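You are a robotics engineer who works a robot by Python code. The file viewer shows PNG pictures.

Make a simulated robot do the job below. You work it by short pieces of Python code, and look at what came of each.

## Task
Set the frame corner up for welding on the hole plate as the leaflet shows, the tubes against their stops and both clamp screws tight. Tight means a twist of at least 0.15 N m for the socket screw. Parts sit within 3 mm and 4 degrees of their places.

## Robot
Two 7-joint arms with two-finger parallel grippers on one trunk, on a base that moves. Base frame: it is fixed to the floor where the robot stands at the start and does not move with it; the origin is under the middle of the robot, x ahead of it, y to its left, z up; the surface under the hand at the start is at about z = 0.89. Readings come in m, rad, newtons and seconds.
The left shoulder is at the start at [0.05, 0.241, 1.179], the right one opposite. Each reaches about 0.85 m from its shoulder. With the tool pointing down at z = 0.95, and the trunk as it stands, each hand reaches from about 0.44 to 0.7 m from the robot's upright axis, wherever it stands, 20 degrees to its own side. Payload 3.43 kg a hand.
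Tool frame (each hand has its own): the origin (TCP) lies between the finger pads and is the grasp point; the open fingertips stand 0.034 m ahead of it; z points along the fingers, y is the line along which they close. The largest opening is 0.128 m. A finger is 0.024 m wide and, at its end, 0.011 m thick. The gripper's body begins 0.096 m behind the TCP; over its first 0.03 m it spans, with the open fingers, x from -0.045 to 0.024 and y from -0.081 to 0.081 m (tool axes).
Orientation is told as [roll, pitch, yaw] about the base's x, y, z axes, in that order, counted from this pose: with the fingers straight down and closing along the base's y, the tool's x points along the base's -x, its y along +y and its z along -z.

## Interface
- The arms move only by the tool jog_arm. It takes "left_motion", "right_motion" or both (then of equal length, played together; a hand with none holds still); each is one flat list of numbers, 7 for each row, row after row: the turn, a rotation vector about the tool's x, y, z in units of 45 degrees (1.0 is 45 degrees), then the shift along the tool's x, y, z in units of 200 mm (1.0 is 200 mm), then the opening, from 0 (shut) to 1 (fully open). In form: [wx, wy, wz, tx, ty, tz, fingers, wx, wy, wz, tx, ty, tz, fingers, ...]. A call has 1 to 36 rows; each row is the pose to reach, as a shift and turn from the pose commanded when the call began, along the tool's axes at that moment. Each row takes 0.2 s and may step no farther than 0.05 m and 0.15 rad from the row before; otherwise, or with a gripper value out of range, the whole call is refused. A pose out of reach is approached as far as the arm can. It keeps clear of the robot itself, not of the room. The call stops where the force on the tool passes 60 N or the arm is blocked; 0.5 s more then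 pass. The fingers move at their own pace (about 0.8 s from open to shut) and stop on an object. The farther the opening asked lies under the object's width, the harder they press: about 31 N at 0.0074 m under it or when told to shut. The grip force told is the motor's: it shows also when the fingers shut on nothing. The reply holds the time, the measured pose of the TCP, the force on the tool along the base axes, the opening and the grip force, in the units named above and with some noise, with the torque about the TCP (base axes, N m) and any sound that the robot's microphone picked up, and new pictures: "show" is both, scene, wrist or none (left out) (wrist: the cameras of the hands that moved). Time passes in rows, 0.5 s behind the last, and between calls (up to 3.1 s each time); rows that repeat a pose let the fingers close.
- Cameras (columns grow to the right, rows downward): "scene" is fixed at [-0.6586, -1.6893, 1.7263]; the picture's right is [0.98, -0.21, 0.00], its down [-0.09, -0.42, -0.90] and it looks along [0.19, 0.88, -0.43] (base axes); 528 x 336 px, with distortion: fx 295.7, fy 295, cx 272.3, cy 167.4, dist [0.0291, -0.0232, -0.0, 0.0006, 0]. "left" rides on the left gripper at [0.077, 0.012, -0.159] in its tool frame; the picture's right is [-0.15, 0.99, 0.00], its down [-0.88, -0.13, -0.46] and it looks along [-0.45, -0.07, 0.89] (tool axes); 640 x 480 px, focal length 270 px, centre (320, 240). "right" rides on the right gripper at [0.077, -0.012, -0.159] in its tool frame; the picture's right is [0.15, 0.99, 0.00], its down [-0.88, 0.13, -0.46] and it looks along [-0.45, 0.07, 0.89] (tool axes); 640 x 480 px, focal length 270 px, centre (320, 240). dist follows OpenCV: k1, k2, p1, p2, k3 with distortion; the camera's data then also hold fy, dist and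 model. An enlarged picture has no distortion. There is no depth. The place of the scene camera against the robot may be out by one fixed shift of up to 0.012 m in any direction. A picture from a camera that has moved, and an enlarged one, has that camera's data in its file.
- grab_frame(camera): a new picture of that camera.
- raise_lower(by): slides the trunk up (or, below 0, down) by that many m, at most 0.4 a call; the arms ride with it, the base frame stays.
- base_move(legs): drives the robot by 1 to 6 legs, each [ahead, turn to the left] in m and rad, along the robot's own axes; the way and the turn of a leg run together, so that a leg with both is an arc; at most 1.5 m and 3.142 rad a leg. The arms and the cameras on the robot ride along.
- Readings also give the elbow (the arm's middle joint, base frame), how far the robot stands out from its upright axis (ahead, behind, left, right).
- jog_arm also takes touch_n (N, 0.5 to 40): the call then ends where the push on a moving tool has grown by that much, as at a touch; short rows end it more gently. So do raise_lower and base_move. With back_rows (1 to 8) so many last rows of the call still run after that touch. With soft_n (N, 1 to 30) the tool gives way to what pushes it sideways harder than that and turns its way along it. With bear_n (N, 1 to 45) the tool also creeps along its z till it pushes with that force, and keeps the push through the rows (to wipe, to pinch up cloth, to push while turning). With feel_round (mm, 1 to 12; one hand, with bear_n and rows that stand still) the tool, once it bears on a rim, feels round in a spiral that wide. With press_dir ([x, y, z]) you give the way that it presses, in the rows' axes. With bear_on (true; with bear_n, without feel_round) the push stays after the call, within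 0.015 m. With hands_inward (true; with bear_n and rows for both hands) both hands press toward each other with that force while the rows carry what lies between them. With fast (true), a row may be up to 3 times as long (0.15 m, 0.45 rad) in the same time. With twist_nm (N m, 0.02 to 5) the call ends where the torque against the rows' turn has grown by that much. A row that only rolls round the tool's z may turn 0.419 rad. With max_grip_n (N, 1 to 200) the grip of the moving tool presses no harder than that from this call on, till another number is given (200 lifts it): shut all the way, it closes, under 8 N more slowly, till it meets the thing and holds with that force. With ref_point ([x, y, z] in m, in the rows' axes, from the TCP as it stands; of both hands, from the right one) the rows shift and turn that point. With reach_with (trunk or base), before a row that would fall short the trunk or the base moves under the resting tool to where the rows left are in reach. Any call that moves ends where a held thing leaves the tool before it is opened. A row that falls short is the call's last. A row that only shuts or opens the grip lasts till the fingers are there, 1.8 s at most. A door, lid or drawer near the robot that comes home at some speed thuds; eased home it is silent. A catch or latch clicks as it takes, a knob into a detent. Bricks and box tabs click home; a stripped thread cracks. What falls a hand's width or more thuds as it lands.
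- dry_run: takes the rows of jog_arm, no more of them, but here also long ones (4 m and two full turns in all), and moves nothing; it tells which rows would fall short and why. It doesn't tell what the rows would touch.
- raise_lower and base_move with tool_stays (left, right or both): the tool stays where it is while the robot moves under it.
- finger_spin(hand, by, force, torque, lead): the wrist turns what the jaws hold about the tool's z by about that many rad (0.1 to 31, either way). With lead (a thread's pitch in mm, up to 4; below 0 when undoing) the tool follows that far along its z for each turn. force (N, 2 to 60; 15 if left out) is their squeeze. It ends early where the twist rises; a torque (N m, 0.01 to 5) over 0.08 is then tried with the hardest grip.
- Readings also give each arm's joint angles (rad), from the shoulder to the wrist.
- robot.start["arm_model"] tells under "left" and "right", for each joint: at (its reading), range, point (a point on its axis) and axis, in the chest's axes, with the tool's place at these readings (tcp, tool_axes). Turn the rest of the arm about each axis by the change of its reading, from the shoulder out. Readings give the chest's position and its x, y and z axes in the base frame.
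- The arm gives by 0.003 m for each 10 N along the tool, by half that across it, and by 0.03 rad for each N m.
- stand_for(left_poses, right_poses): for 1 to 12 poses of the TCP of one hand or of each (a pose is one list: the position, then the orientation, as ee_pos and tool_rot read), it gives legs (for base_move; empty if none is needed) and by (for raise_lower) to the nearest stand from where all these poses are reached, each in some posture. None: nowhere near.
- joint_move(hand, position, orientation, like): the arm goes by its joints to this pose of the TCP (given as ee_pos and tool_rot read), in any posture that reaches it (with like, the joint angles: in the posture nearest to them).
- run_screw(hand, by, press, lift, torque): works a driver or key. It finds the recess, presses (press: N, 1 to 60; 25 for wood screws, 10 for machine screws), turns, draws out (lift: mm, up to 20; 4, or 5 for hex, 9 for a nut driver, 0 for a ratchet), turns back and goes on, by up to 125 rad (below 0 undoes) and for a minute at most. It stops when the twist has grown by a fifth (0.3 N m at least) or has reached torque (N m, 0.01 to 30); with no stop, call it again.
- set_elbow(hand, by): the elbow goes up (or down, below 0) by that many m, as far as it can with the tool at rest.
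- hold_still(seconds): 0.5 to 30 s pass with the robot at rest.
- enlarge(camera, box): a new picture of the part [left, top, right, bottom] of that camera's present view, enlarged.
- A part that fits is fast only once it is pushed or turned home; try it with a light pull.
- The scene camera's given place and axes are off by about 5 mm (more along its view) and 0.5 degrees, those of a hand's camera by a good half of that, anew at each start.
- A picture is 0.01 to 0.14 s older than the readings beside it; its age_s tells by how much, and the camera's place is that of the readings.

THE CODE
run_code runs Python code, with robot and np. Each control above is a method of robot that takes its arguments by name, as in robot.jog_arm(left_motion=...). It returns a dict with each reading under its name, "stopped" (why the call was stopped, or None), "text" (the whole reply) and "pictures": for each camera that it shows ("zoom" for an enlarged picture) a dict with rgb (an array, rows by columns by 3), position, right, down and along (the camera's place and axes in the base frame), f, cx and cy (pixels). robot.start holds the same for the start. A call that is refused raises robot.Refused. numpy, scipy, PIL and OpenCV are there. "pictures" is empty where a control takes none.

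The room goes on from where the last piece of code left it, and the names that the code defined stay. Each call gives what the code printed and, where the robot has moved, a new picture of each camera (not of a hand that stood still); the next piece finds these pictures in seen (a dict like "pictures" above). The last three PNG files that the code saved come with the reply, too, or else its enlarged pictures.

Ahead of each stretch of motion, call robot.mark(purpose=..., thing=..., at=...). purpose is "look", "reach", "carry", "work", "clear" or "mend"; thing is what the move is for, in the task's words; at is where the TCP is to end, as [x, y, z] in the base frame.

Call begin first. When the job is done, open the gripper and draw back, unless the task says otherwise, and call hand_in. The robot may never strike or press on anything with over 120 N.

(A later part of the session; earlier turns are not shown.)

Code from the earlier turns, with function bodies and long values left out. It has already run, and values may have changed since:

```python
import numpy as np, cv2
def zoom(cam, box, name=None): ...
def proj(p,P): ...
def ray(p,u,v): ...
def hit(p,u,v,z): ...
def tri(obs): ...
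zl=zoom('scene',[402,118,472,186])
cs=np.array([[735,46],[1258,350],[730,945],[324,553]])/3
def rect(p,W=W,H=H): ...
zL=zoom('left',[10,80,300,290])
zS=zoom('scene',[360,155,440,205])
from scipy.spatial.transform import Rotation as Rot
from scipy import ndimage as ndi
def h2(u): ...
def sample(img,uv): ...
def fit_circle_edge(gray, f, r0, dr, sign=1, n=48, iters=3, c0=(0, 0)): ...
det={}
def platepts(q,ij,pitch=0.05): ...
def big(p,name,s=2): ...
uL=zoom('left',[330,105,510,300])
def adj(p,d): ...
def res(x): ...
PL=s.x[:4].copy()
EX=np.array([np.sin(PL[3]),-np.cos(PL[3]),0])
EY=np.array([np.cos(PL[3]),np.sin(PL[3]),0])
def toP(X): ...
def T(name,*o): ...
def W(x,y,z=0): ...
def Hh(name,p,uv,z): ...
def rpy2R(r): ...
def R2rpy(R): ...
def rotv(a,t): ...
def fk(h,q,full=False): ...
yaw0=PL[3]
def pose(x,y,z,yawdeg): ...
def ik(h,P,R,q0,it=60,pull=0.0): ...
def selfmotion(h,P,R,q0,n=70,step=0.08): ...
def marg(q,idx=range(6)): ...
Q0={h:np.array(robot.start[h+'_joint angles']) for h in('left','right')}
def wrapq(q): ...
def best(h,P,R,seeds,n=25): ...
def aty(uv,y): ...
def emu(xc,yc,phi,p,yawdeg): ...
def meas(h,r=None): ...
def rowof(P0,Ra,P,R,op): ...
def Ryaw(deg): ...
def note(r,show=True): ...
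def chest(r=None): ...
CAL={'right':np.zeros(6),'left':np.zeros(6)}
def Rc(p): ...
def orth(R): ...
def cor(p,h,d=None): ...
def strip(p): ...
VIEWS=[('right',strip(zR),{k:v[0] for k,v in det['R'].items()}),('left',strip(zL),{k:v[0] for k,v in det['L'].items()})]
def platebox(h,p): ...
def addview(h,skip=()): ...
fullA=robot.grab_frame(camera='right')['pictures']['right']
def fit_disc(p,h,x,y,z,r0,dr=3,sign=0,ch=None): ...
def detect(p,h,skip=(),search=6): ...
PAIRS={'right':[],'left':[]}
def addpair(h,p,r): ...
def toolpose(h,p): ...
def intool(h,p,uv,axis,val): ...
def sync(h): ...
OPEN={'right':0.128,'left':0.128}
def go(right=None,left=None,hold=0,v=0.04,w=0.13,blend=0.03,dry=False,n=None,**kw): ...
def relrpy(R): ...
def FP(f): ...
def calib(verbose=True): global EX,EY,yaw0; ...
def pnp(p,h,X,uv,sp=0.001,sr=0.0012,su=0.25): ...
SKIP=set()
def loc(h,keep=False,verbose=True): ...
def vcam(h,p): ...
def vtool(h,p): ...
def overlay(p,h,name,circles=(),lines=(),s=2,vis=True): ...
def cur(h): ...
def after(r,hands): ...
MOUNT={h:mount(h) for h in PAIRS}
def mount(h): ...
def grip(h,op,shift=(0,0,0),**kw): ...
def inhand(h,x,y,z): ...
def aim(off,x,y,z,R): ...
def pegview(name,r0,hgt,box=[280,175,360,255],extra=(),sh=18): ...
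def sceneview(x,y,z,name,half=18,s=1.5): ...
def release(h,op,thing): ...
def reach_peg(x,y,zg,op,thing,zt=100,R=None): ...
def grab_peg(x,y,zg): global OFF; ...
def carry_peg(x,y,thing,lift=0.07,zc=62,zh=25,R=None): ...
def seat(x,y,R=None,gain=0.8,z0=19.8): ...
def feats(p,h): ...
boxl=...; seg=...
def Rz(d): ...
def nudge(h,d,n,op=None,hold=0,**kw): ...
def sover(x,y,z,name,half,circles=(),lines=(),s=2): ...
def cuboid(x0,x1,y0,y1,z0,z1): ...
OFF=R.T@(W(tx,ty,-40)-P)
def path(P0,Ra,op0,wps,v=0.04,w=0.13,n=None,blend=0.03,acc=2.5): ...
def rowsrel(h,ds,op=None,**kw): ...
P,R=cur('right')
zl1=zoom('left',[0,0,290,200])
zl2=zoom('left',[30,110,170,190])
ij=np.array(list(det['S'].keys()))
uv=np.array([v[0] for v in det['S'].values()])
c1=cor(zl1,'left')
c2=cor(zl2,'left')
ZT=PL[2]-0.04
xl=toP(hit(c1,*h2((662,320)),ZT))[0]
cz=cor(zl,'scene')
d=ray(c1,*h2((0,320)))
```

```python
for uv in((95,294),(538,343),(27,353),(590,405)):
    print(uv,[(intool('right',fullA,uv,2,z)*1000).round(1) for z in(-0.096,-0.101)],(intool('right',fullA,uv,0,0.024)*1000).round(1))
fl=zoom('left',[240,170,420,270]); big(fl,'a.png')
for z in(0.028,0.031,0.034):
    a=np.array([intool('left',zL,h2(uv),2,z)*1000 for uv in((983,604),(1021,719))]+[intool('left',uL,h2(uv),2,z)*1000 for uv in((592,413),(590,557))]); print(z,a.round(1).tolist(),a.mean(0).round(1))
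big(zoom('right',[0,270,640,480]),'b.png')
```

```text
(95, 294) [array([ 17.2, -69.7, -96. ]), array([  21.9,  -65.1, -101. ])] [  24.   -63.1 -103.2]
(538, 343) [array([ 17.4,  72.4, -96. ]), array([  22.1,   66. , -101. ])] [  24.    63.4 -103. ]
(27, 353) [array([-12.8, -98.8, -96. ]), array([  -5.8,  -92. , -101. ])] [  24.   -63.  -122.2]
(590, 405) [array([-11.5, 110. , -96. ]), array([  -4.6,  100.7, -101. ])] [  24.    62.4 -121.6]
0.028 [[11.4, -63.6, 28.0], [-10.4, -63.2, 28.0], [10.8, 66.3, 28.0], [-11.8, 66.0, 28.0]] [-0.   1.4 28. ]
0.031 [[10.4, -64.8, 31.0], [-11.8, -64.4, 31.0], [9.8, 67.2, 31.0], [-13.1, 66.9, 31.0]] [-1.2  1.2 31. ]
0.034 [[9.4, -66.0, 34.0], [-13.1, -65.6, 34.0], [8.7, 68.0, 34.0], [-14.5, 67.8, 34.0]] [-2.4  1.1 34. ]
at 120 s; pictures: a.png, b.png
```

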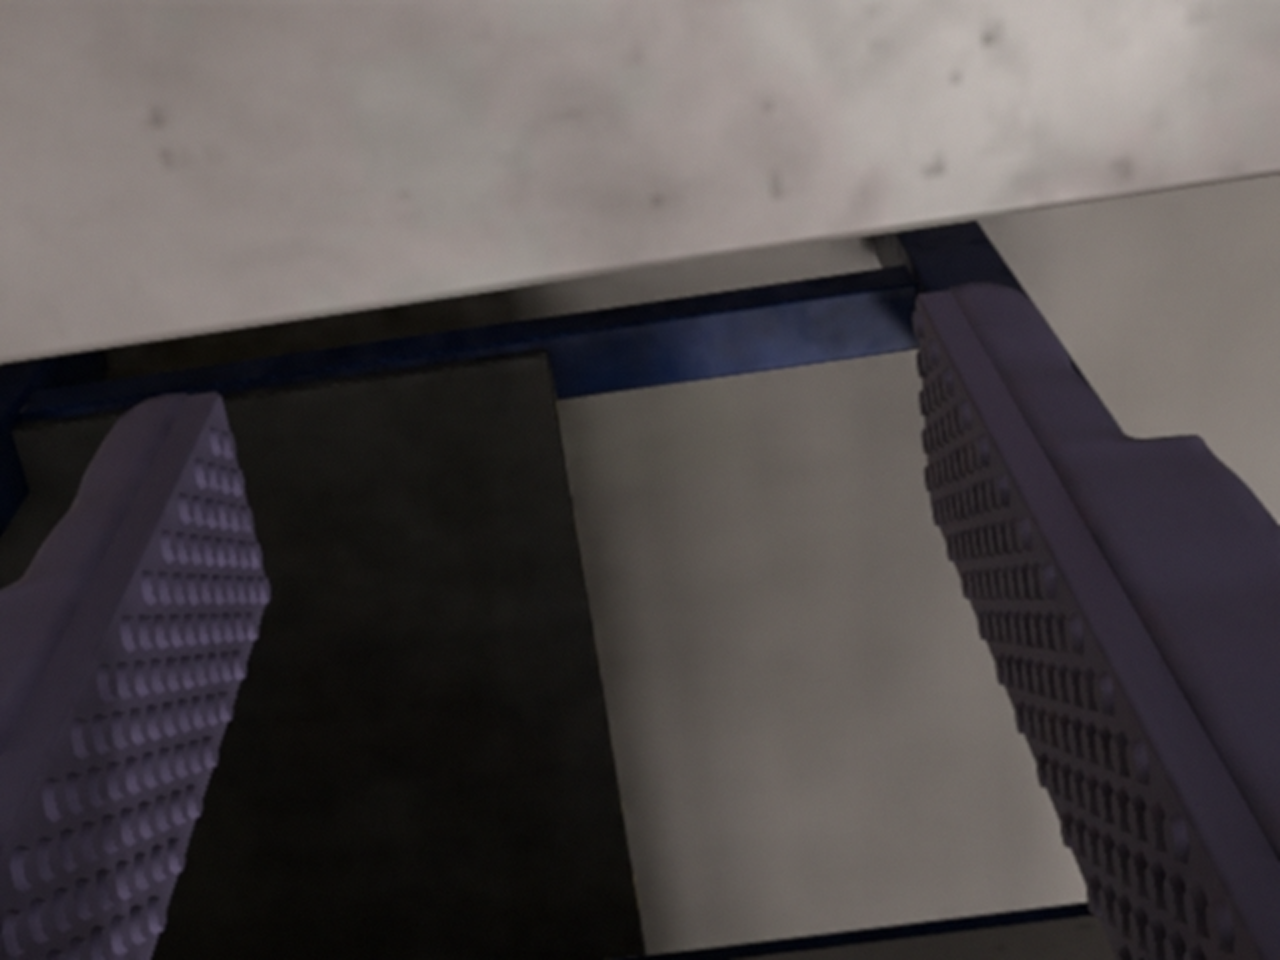

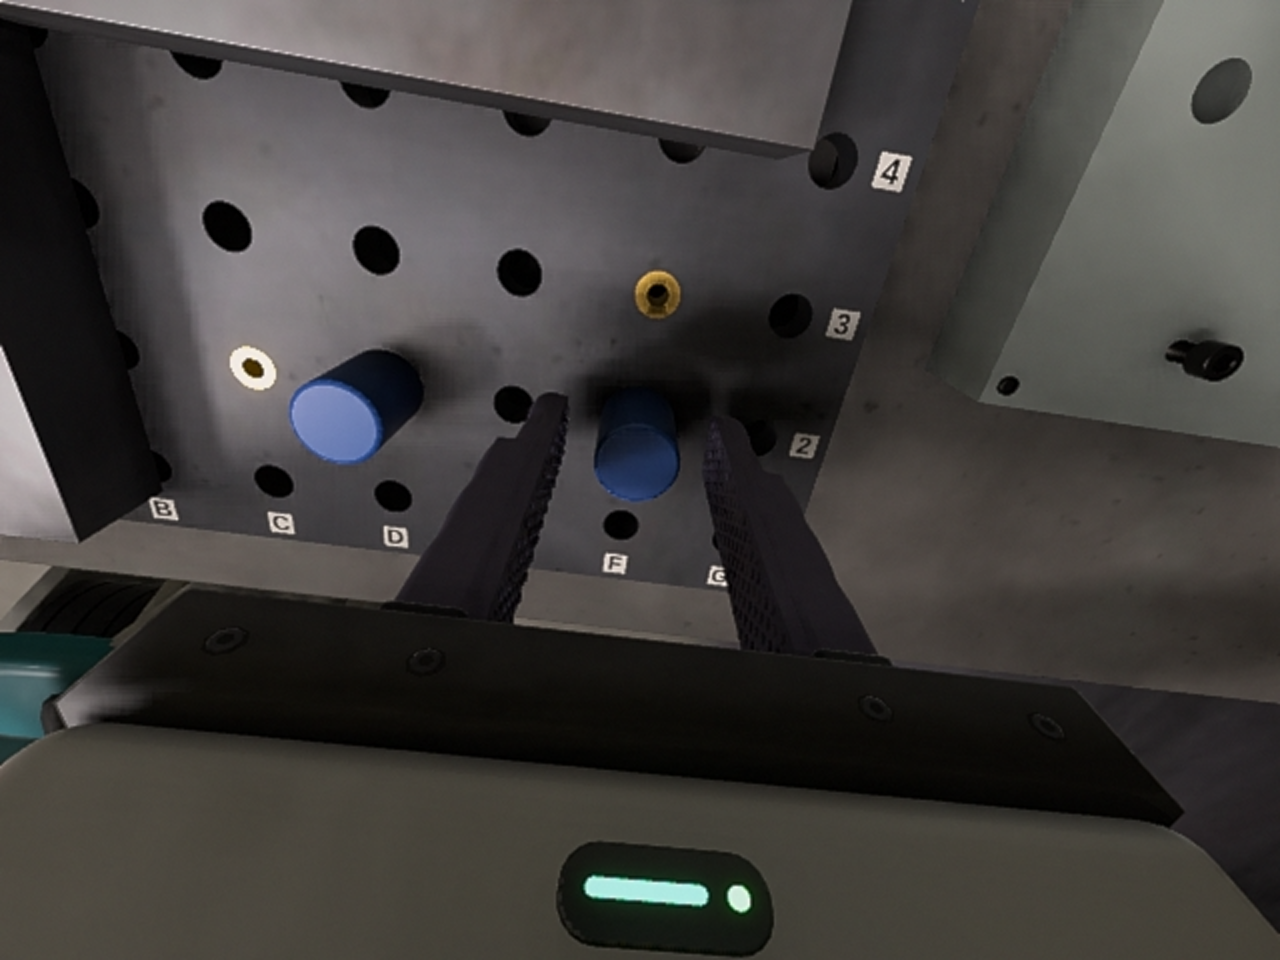

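```python
FYL=0.00135
loc('right'); P,R=cur('right')
robot.mark(purpose='clear',thing='heel',at=list(P+[0,0,0.075]))
go(right=[(P+[0,0,0.075],R,0.034+0.018)],v=0.03)
robot.mark(purpose='reach',thing='clamp strap',at=list(W(-307,216.6,-5)))
r=robot.base_move(legs=[[0,-0.49]]); after(r,['left']); print(r['robot x, y, heading'],toP(r['chest position']),np.degrees(r['robot x, y, heading'][2]-yaw0)); print(toP(r['right_ee_pos']))
```

```text
loc right 10 feat, maxres 0.12 P [249.9  51.1  45.4] rpy [ 3.0000e-01 -1.7000e-01 -1.7977e+02] dv [-0.8  0.5 -0.  -0.3  0.3  0.4]
t=121.6 stopped: None []
  right ee [250.5  50.7 119.9] F [ 0.8 -0.1 -0.5] M [-0.02  -0.004  0.02 ] w 52.1 g 0.1 q [ 2.05  1.35 -1.78  2.33 -1.32  1.68  0.99]
  loc right 14 feat, maxres 0.17 P [250.4  51.3 118.9] rpy [ 5.0000e-02  4.0000e-02 -1.7978e+02] dv [ 0.3  1.2 -0.2  0.1  1.7  0.5]
t=127.3 stopped: stopped in leg 1: the robot was blocked (the scanner: something stands in the base's way); the commanded pose is now the measured one ['stops so far: 1', "stopped in leg 1: the robot was blocked (the scanner: something stands in the base's way); the commanded pose is now the measured one"]
  left ee [-242.9  258.6  192.9] F [-0.  -0.8  0.1] M [ 0.014 -0.017  0.02 ] w 70.5 g 0.2 q [ 1.99  1.22 -1.6   1.79 -1.34  1.89 -0.97]
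no features
[0.0789, -0.0095, -0.602] [ -49.9 -263.1  279.8] -22.412909598676443
[349.5 -89.2 119.9]
at 127 s; pictures: scene, right, left, 602_zoom.png, 608_zoom.png, 612_zoom.png
```

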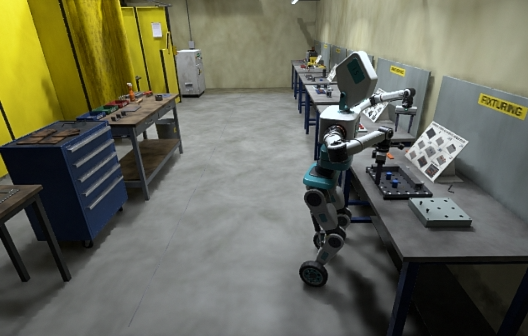

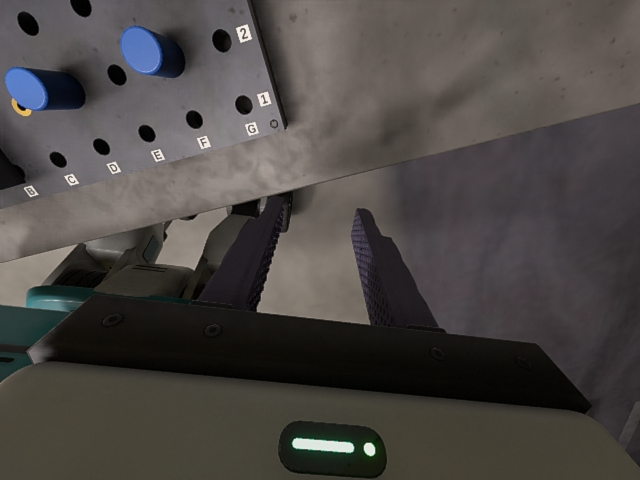

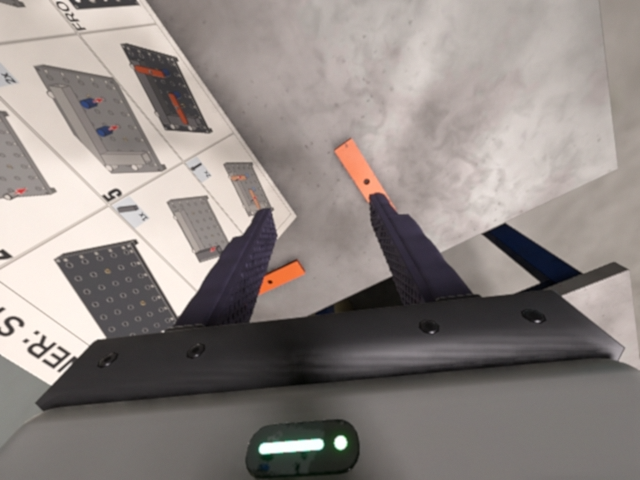

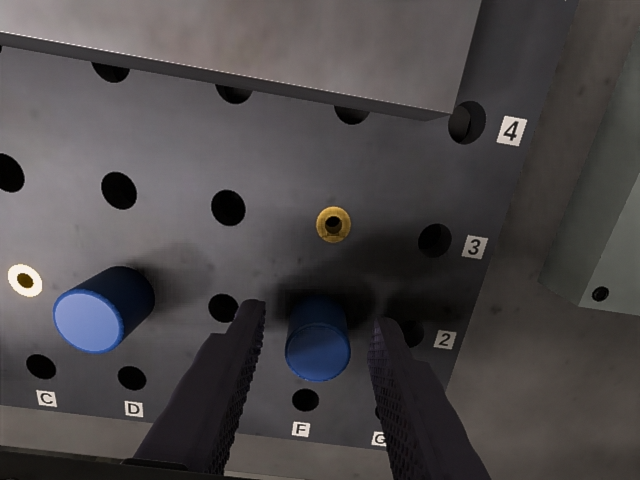

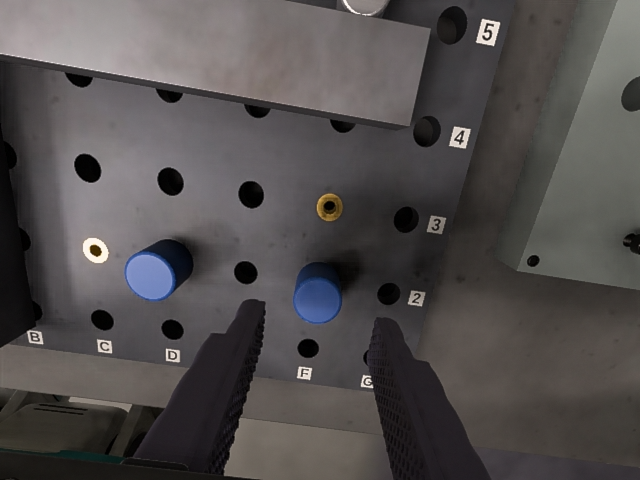

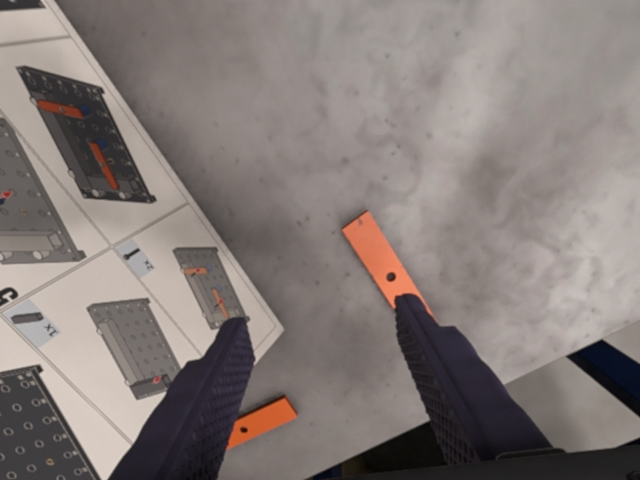

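```python
loc('right')
def reachable(h,poses):
    P0,Ra=cur(h); rows=[]
    for P,R in poses: rows+=rowof(P0,Ra,P,R,0.05)
    return robot.dry_run(**{h+'_motion':rows})['text']
def Rlean(yawdeg,leandeg): # lean of the wrist toward plate -x
    return Rot.from_rotvec(-EY*np.radians(leandeg)).as_matrix()@Ryaw(yawdeg)
print('lean check',toP(W(0,0,0)-Rlean(177,2.5)[:,2]*0.2))
seq=[(W(-307,216.6,-8),Ryaw(94.4)),(W(-307,216.6,100),Ryaw(94.4)),(W(92.5,50,100),Ryaw(90)),(W(92.5,50,70),Ryaw(90)),(W(92.5,50,110),Ryaw(90)),(W(-372,330,110),Rlean(177,2.5)),(W(-372,445,30),Rlean(177,2.5)),(W(-368.5,445,-8),Rlean(177,2.5)),(W(-372,445,40),Rlean(177,2.5)),(W(-372,280,110),Ryaw(180)),(W(250,107,110),Ryaw(180)),(W(250,107,70),Ryaw(180))]
print(reachable('left',seq))
print(reachable('right',[(W(445,110,110),Ryaw(-180)),(W(445,110,45),Ryaw(-180)),(W(515,110,45),Ryaw(-180)),(W(515,110,160),Ryaw(-180)),(W(250,100,160),Ryaw(-180))]))
C,CA=chest()
for P,R in (seq[3],seq[7],seq[11]):
    b=best('left',CA.T@(P-C),CA.T@R,[Q0['left']],n=12); print(round(b[0],2),b[1].round(2))
```

```text
loc right 6 feat, maxres 0.14 P [349.1 -90.  118.7] rpy [-2.0000e-02  4.0000e-02  1.5738e+02] dv [ 0.3  0.7  0.2 -0.2 -0.1  0.6]
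lean check [ -8.7   0.  199.8]
every row is in reach
every row is in reach
0.6 [ 1.83  0.2  -1.74  1.89 -1.36  1.39  0.47]
0.62 [ 1.58  0.94 -1.85  0.71 -1.31  1.39  0.08]
0.14 [ 1.64 -0.26 -1.58  0.99 -1.5   1.59  1.64]
at 127 s; pictures: scene, 615_zoom.png
```

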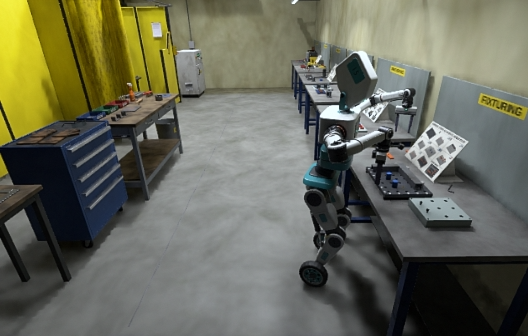

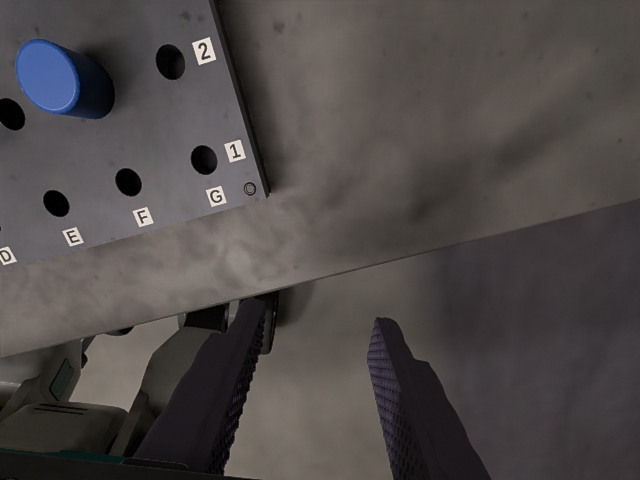

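```python
def strap_outline(hx,hy,ang,z):
    a=np.radians(ang); u=np.array([np.cos(a),np.sin(a)]); v=np.array([-u[1],u[0]])
    pts=[(-61.5,14),(65,14),(77.5,7),(77.5,-7),(65,-14),(-61.5,-14),(-61.5,14)]
    return seg([(*(np.array([hx,hy])+s*u+t*v),z) for s,t in pts],4)
ST1=(-299.6,217.2,184.4)
def gp(ST,s=7.5):
    a=np.radians(ST[2]); return ST[0]+s*np.cos(a),ST[1]+s*np.sin(a)
R1=Ryaw(ST1[2]-90); g=gp(ST1)
OFFG=np.array([0,FYL,0])
go(left=[(aim(OFFG,*g,60,R1),R1,0.05),(aim(OFFG,*g,1,R1),R1,0.05)],v=0.035)
z=zoom('left',[220,90,420,320]); overlay(z,'left','a.png',circles=[(ST1[0],ST1[1],-30,4.5)],lines=[strap_outline(*ST1,-30)])
print(toP(cur('left')[0]),relrpy(cur('left')[1]))
sover(-300,217,-25,'b.png',14,[(ST1[0],ST1[1],-30,4.5)],[strap_outline(*ST1,-30)])
```

```text
t=129.9 stopped: None ['stops so far: 1']
  left ee [-308.7  217.2    0.9] F [-0.1  0.2 -0.4] M [ 0.026 -0.025 -0.02 ] w 50.2 g 0.2 q [ 1.63  1.55 -1.78  2.05 -1.64  1.44 -0.6 ]
no features
[-308.9  219.5    1.4] [-1.500e-01  3.000e-02  9.439e+01]
at 130 s; pictures: scene, left, a.png, b.png
```

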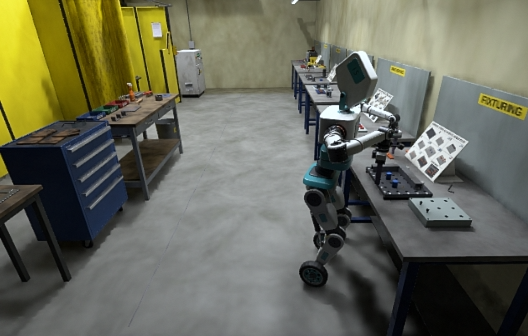

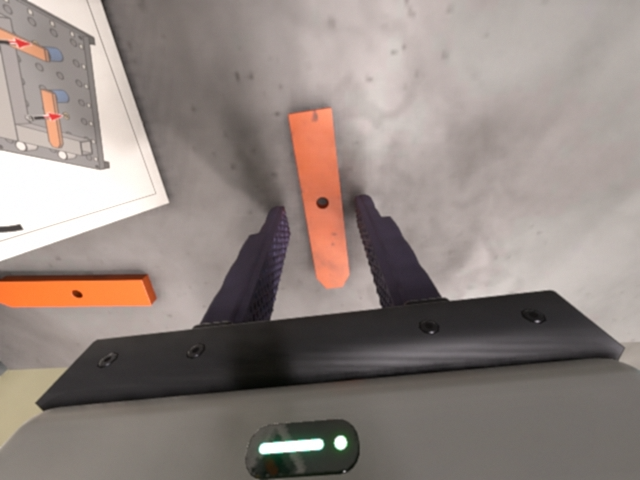

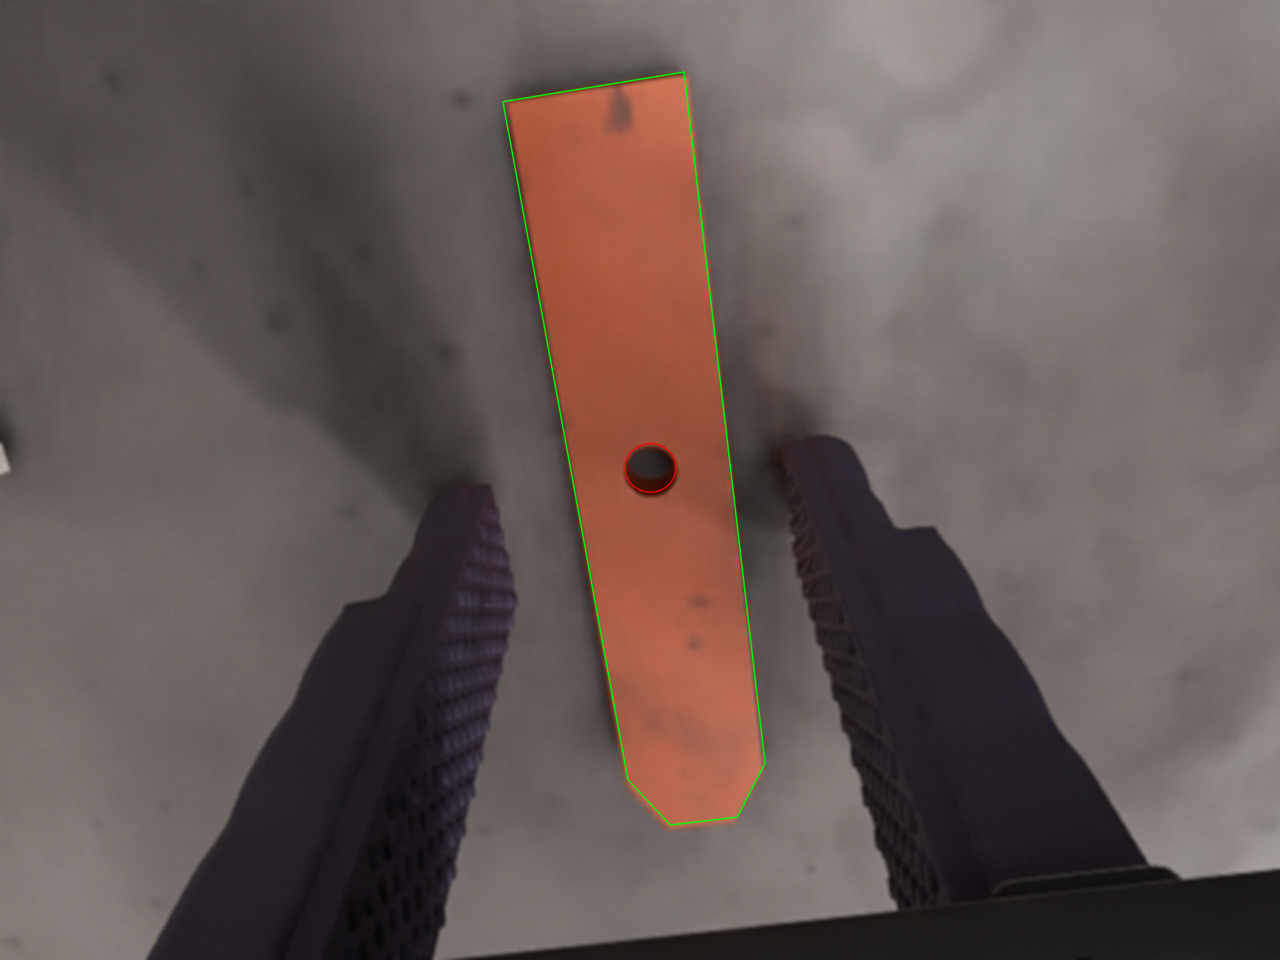

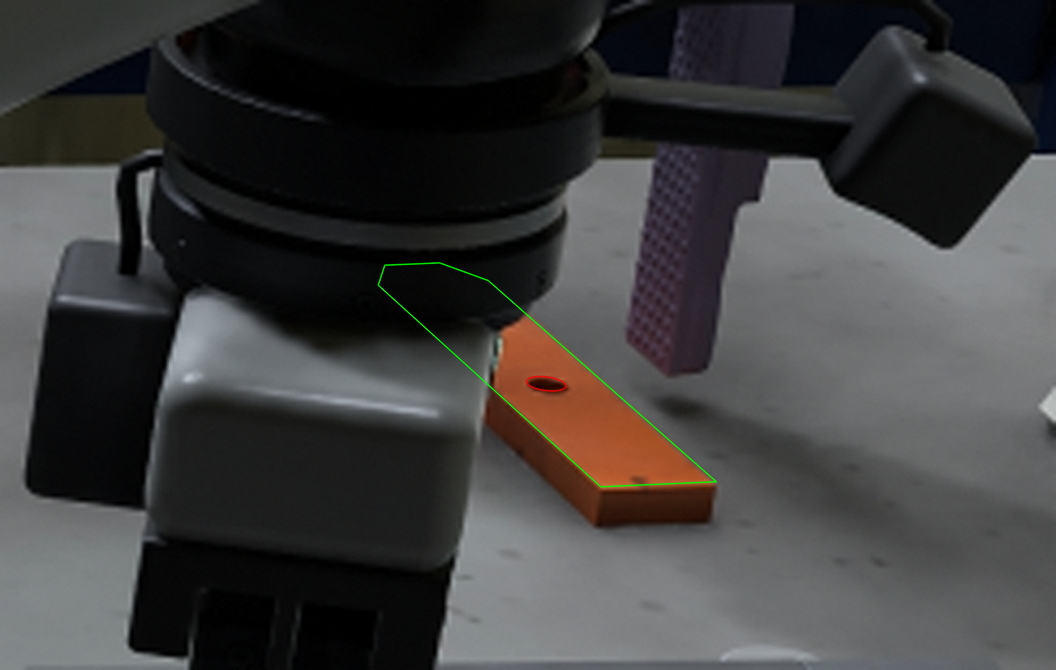

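```python
r=rowsrel('left',[(1.2,-1.4,-2),(1.2,-1.4,-5),(1.2,-1.4,-7),(1.2,-1.4,-9),(1.2,-1.4,-10.3),(1.2,-1.4,-11.3)],touch_n=3)
print(toP(cur('left')[0]),relrpy(cur('left')[1]))
sover(-300,217,-25,'b.png',14,[(ST1[0],ST1[1],-30,4.5)],[strap_outline(*ST1,-30)])
```

```text
t=131.4 stopped: None ['stops so far: 1']
  left ee [-308.6  215.8   -8.6] F [-0.2 -0.6  0. ] M [-0.029 -0.006 -0.03 ] w 50.2 g 0.0 q [ 1.61  1.54 -1.79  2.06 -1.66  1.41 -0.59]
no features
[-307.6  216.1  -10.4] [-1.500e-01  5.000e-02  9.435e+01]
at 131 s; pictures: scene, left, b.png
```

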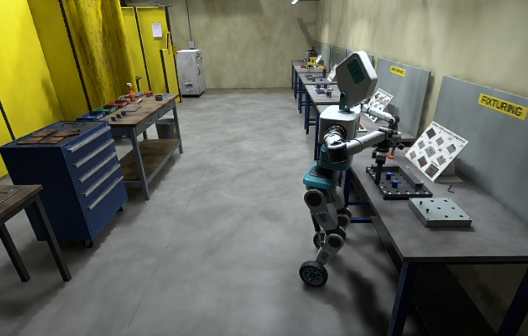

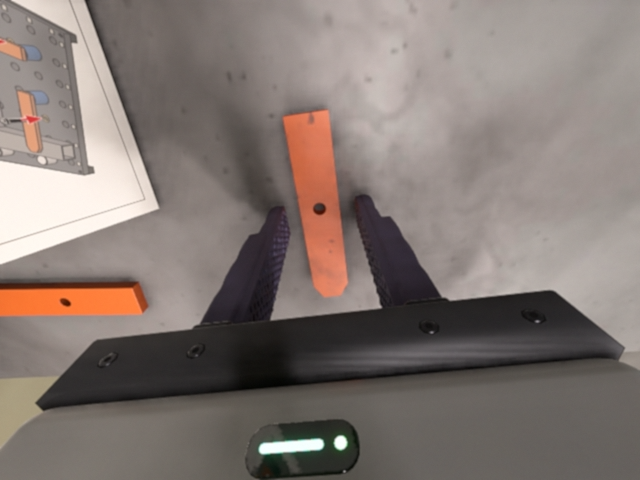

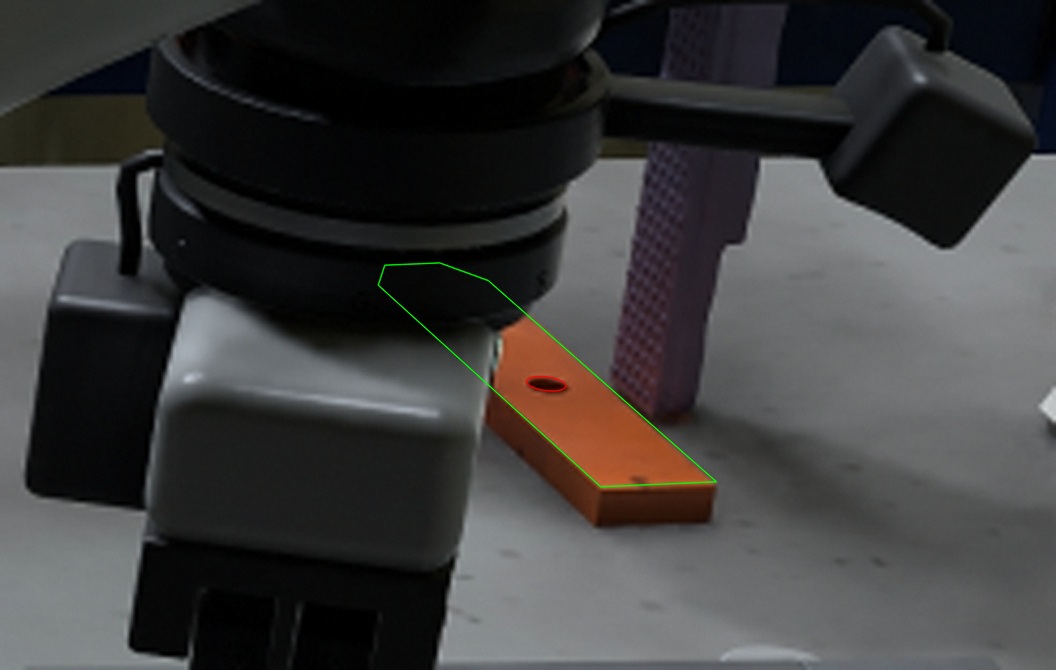

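```python
grip('left',0,shift=(0,1.0,0))
def orange(p):
    a=p['rgb'].astype(float); return a[...,0]-a[...,2]
def strap_fit(p,pc,hx,hy,ang,z,fitz=False,Ht=None):
    # edge fit of the strap's top face (ends, heel-side flanks, hole), in plate coordinates
    g=ndi.gaussian_filter(orange(p),0.7)
    def X(q,s,t):
        a=np.radians(q[2]); u=np.array([np.cos(a),np.sin(a)]); v=np.array([-u[1],u[0]]); xy=q[:2]+np.outer(s,u)+np.outer(t,v)
        return PL[:3]+np.outer(xy[:,0],EX)/1000+np.outer(xy[:,1],EY)/1000+[0,0,q[3]/1000]
    q=np.array([hx,hy,ang,z],float)
    f=lambda d:proj(pc,X(q,d[:,0],d[:,1]))
    c,r,e=fit_circle_edge(g,f,4.6,2.5); c,r,e=fit_circle_edge(g,f,r,1.0,c0=c)
    out={'hole':toP(X(q,c[:1],c[1:])[0]),'r':round(r,2),'e':round(e,2)}
    def edge(s0,t0,ds,dt):
        k=np.linspace(-3,3,61); v=sample(g,proj(pc,X(q,s0+ds*k,t0+dt*k))); d=ndi.gaussian_filter1d(v,1.5,order=1); return k[d.argmin()]
    ss=np.r_[np.linspace(-58,-25,8),np.linspace(48,62,3)]
    for sg in(1,-1): out['side%+d'%sg]=np.round([sg*(14+edge(s,sg*14,0,sg)) for s in ss],1)
    out['heel']=np.round([-61.5-edge(-61.5,t,-1,0) for t in(-9,0,9)],1); out['nose']=np.round([77.5+edge(77.5,t,1,0) for t in(-3,0,3)],1)
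    return out
z=zoom('left',[220,90,420,320]); print(strap_fit(z,vcam('left',z),*ST1,-30)); print(toP(cur('left')[0]),relrpy(cur('left')[1]))
overlay(z,'left','a.png',circles=[(ST1[0],ST1[1],-30,4.5)],lines=[strap_outline(*ST1,-30)])
```

```text
t=132.3 stopped: None ['stops so far: 1']
  left ee [-307.4  217.    -8.9] F [-0.2  0.3 -0.3] M [-0.007 -0.063  0.02 ] w 27.9 g 31.0 q [ 1.61  1.54 -1.79  2.05 -1.66  1.41 -0.59]
no features
{'hole': array([-299.7,  216.9,  -30. ]), 'r': np.float64(4.34), 'e': np.float64(0.11), 'side+1': array([14.4, 14.4, 14.4, 14.4, 14.3, 14.3, 14.3, 14.2, 13.8, 13.8, 13.7]), 'side-1': array([-13.3, -13.3, -13.3, -13.4, -13.4, -13.4, -13.4, -13.5, -14.1,
       -14.1, -14. ]), 'heel': array([-61.3, -61.4, -61.3]), 'nose': array([77.1, 77.2, 77.3])}
[-308.4  217.5  -11.2] [-3.000e-02  6.000e-02  9.443e+01]
at 132 s; pictures: scene, left, a.png
```

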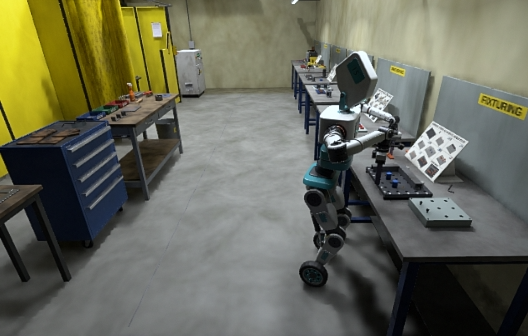

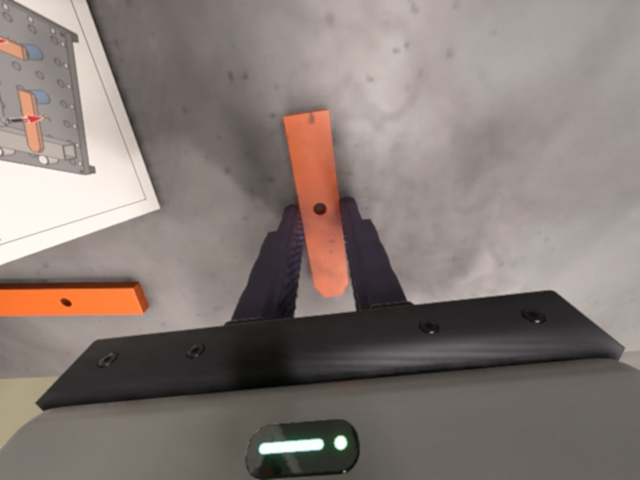

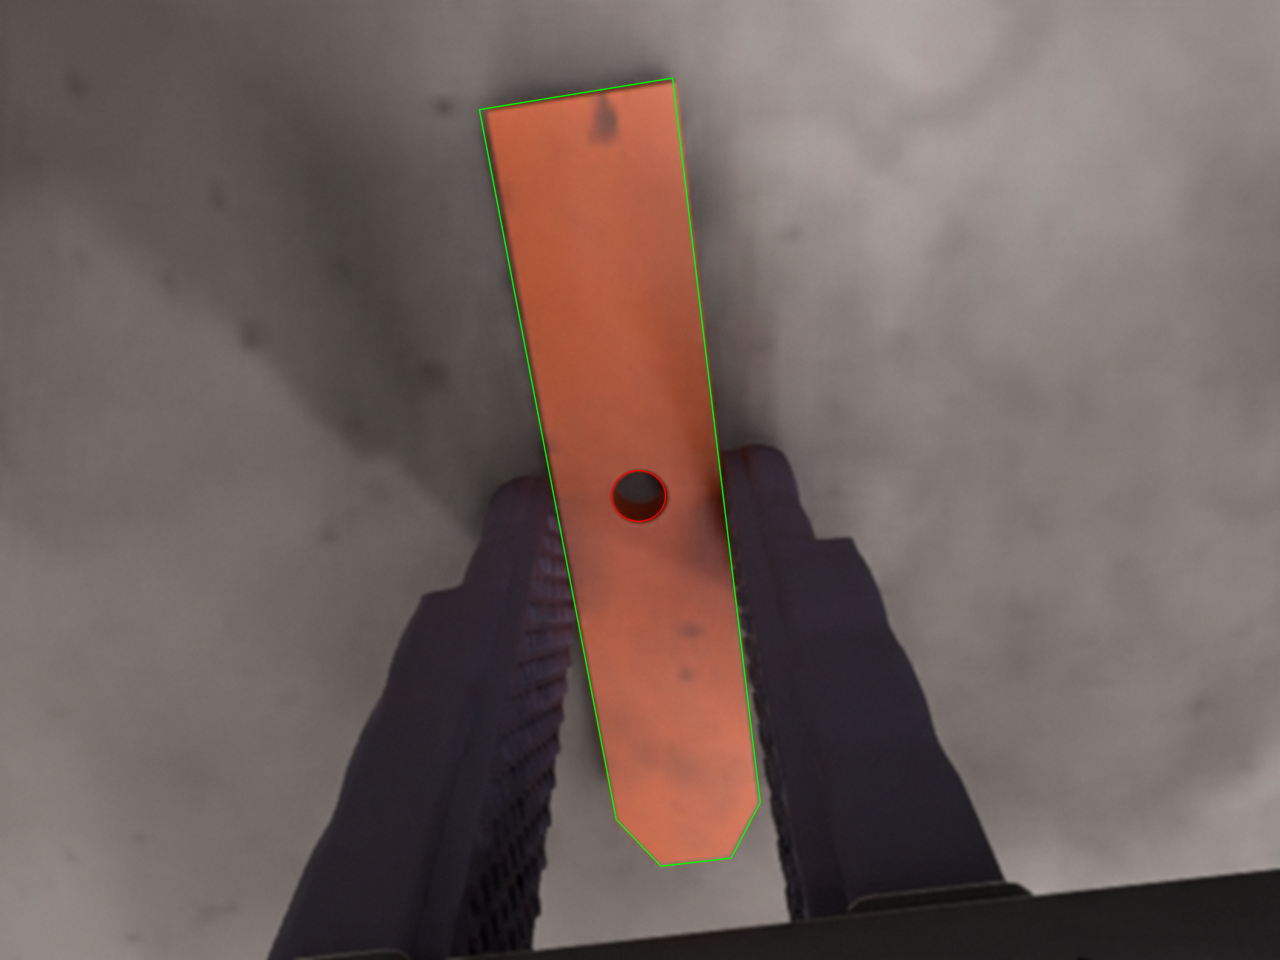

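```python
P,R=cur('left')
OFFS=R.T@(W(-299.7,216.9,-30)-P)
cam_t=R.T@(vcam('left',z)['position']-P); OFFS=cam_t+(OFFS-cam_t)*1.009; print('hole top in tool',OFFS*1000)
DANG=(184.4-0.3)-relrpy(R)[2]; print(DANG)
Rs=rpy2R([0,np.radians(relrpy(R)[1]),yaw0+np.radians(180-DANG)])
robot.mark(purpose='carry',thing='clamp strap',at=list(aim(OFFS,100,50,50,Rs)))
wp=[(P+[0,0,0.108],R,0),(aim(OFFS,100,50,80,Rs),Rs,0),(aim(OFFS,100,50,56,Rs),Rs,0)]
t=go(left=wp,v=0.03,dry=True); print(t)
if t.startswith('every'):
    KEEP=True; go(left=wp,v=0.03); KEEP=False
    P,R=cur('left'); hb=toP(P+R@OFFS); print('hole',hb,relrpy(R)[2]+DANG)
    z=zoom('left',[220,90,420,320]); print(strap_fit(z,vcam('left',z),hb[0],hb[1],relrpy(R)[2]+DANG,hb[2]))
    overlay(z,'left','a.png',circles=[(*hb,4.5),(150,50,40,15),(100,50,0,8)],lines=[strap_outline(hb[0],hb[1],relrpy(R)[2]+DANG,hb[2]),seg(boxl(12.5,52.5,-12.5,147.5,40))])
```

```text
hole top in tool [ 8.03790299  1.1986482  20.40194892]
89.66999999999999
every row is in reach
t=137.4 stopped: None ['stops so far: 1']
  left ee [91.7 52.7 78.2] F [ 0.9  0.3 -2.6] M [ 0.016 -0.027 -0.01 ] w 27.9 g 31.0 q [ 1.78  0.21 -1.66  1.89 -1.38  1.46  0.48]
  loc left 7 feat, maxres 0.12 P [92.7 53.1 77.7] rpy [ 2.000e-02 -6.000e-02  9.035e+01] dv [ 0.4  0.6 -0.4 -0.2 -0.3  0.3]
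hole [100.8  52.   57.3] 180.01999999999998
{'hole': array([100.8,  52. ,  57.3]), 'r': np.float64(4.43), 'e': np.float64(0.08), 'side+1': array([14.1, 14. , 14. , 13.9, 14. , 14. , 14. , 13.9, 13.8, 13.8, 13.8]), 'side-1': array([-14. , -14. , -14.1, -14.1, -14.1, -14.1, -14.1, -14.1, -14. ,
       -14. , -14. ]), 'heel': array([-61.9, -62.1, -62. ]), 'nose': array([77.7, 77.7, 77.6])}
at 137 s; pictures: scene, left, a.png
```

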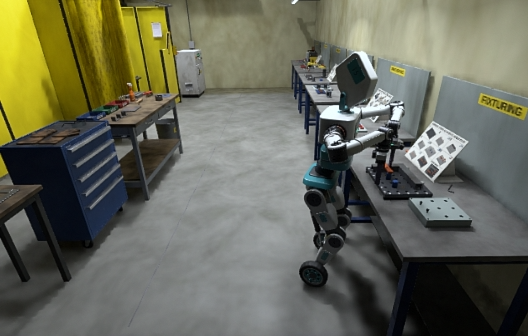

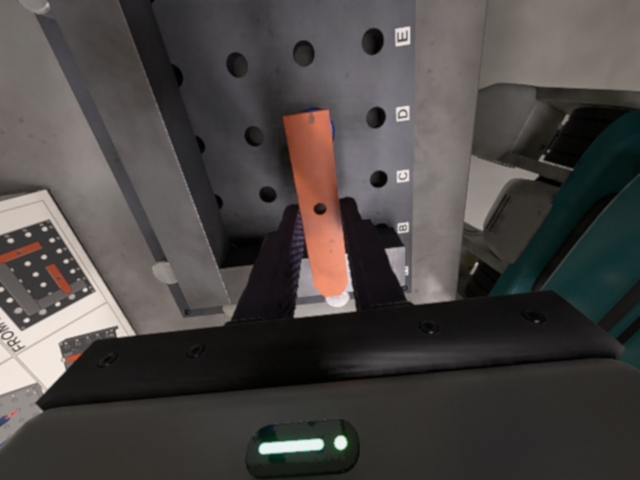

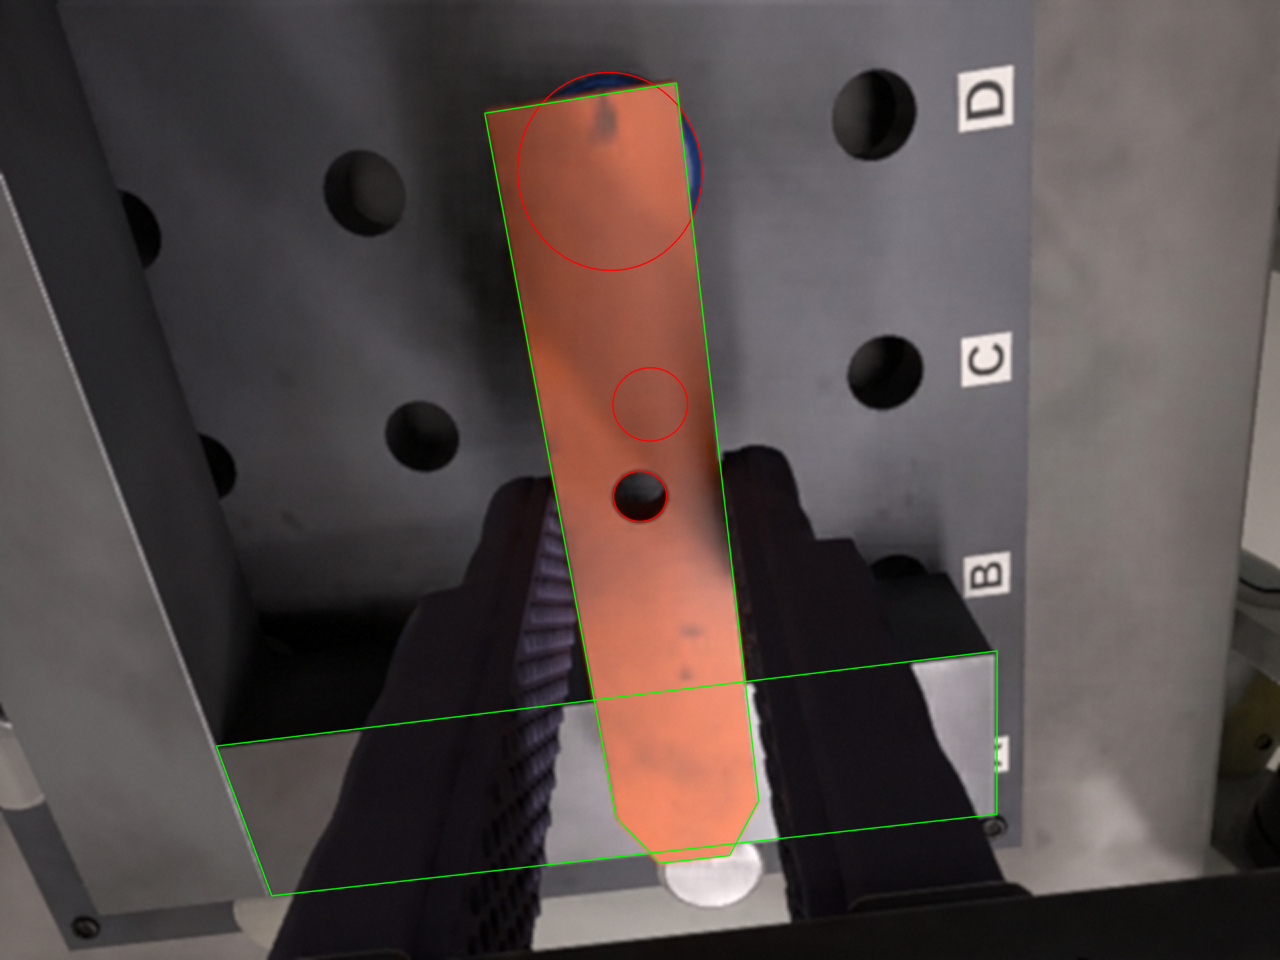

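```python
def strap_now(show=True):
    P,R=cur('left'); hb=toP(P+R@OFFS); a=relrpy(R)[2]+DANG
    z=zoom('left',[220,90,420,320]); f=strap_fit(z,vcam('left',z),hb[0],hb[1],a,hb[2]); print('hole',hb,'angle %.2f'%a,'seen',f['hole'],f['heel'],f['nose'],f['side+1'][[0,-1]],f['side-1'][[0,-1]]); return hb
r=nudge('left',(-0.4,-1.4,-5.5),3)
hb=strap_now()
```

```text
t=138.3 stopped: None ['stops so far: 1']
  left ee [92.4 49.3 73.2] F [ 0.2 -0.3 -2.8] M [ 0.024 -0.015  0.02 ] w 27.9 g 31.3 q [ 1.78  0.21 -1.67  1.89 -1.39  1.46  0.48]
  loc left 7 feat, maxres 0.09 P [92.5 50.9 72.9] rpy [ 2.000e-02 -1.400e-01  9.031e+01] dv [-0.5  0.6  0.1 -0.1 -0.4 -0.1]
hole [100.5  49.7  52.5] angle 179.98 seen [100.5  49.8  52.5] [-62.  -62.1 -62. ] [77.9 77.8 78. ] [14.  13.7] [-14.1 -14.1]
at 138 s; pictures: scene, left, 664_zoom.png, 666_zoom.png
```

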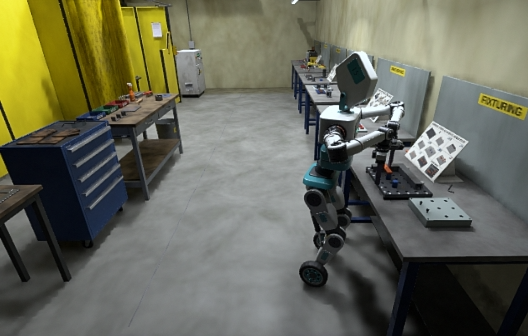

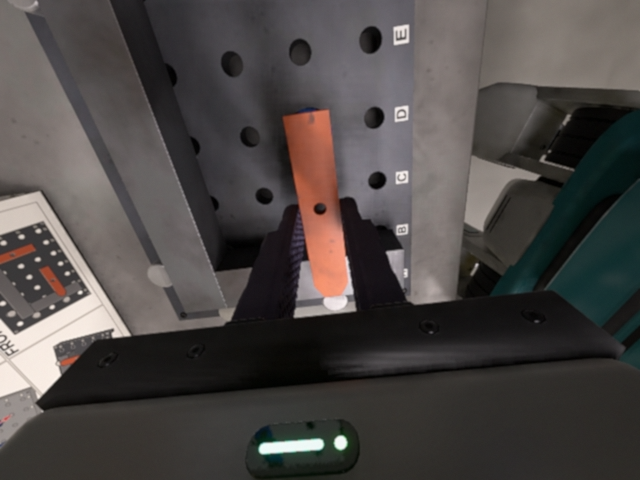

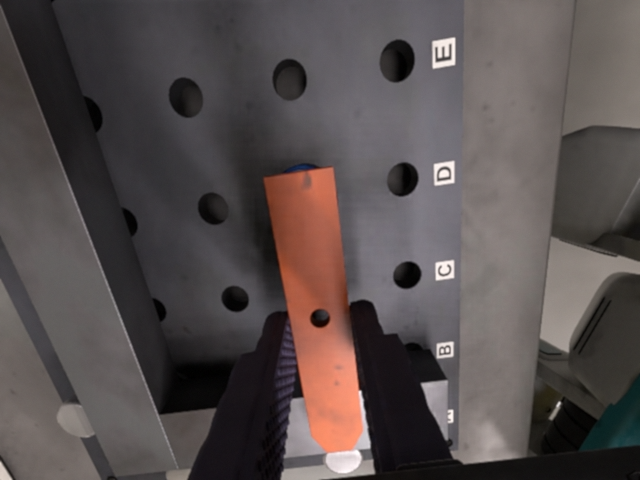

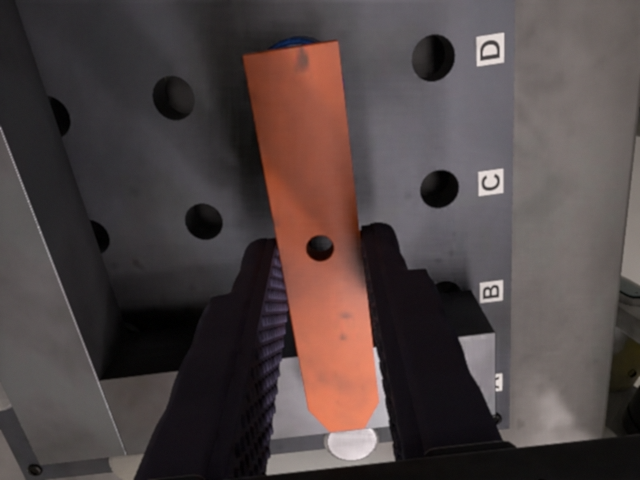

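```python
r=rowsrel('left',[(-0.4,0.2,z) for z in(-0.6,-1.5,-2.4,-3.2,-3.8)],touch_n=4)
hb=strap_now()
```

```text
t=139.8 stopped: stopped in row 5 (left hand): the force on the tool changed by as much as was asked; the commanded pose now lies on the row's line, as far along as the tool got ['stops so far: 1', "stopped in row 5 (left hand): the force on the tool changed by as much as was asked; the commanded pose now lies on the row's line, as far along as the tool got"]
  left ee [93.1 49.3 71. ] F [ 0.8 -0.7 -2.2] M [-0.004 -0.031 -0.06 ] w 27.9 g 31.0 q [ 1.78  0.21 -1.67  1.9  -1.4   1.45  0.49]
  loc left 7 feat, maxres 0.10 P [92.4 50.6 71. ] rpy [ 4.000e-02 -1.300e-01  9.032e+01] dv [-2.   1.1 -0.5 -0.2 -1.3  0.7]
hole [100.4  49.5  50.6] angle 179.99 seen [100.4  49.5  50.6] [-62. -62. -62.] [77.8 77.8 78.1] [14.  13.8] [-14. -14.]
at 140 s; pictures: scene, 672_zoom.png, 674_zoom.png
```

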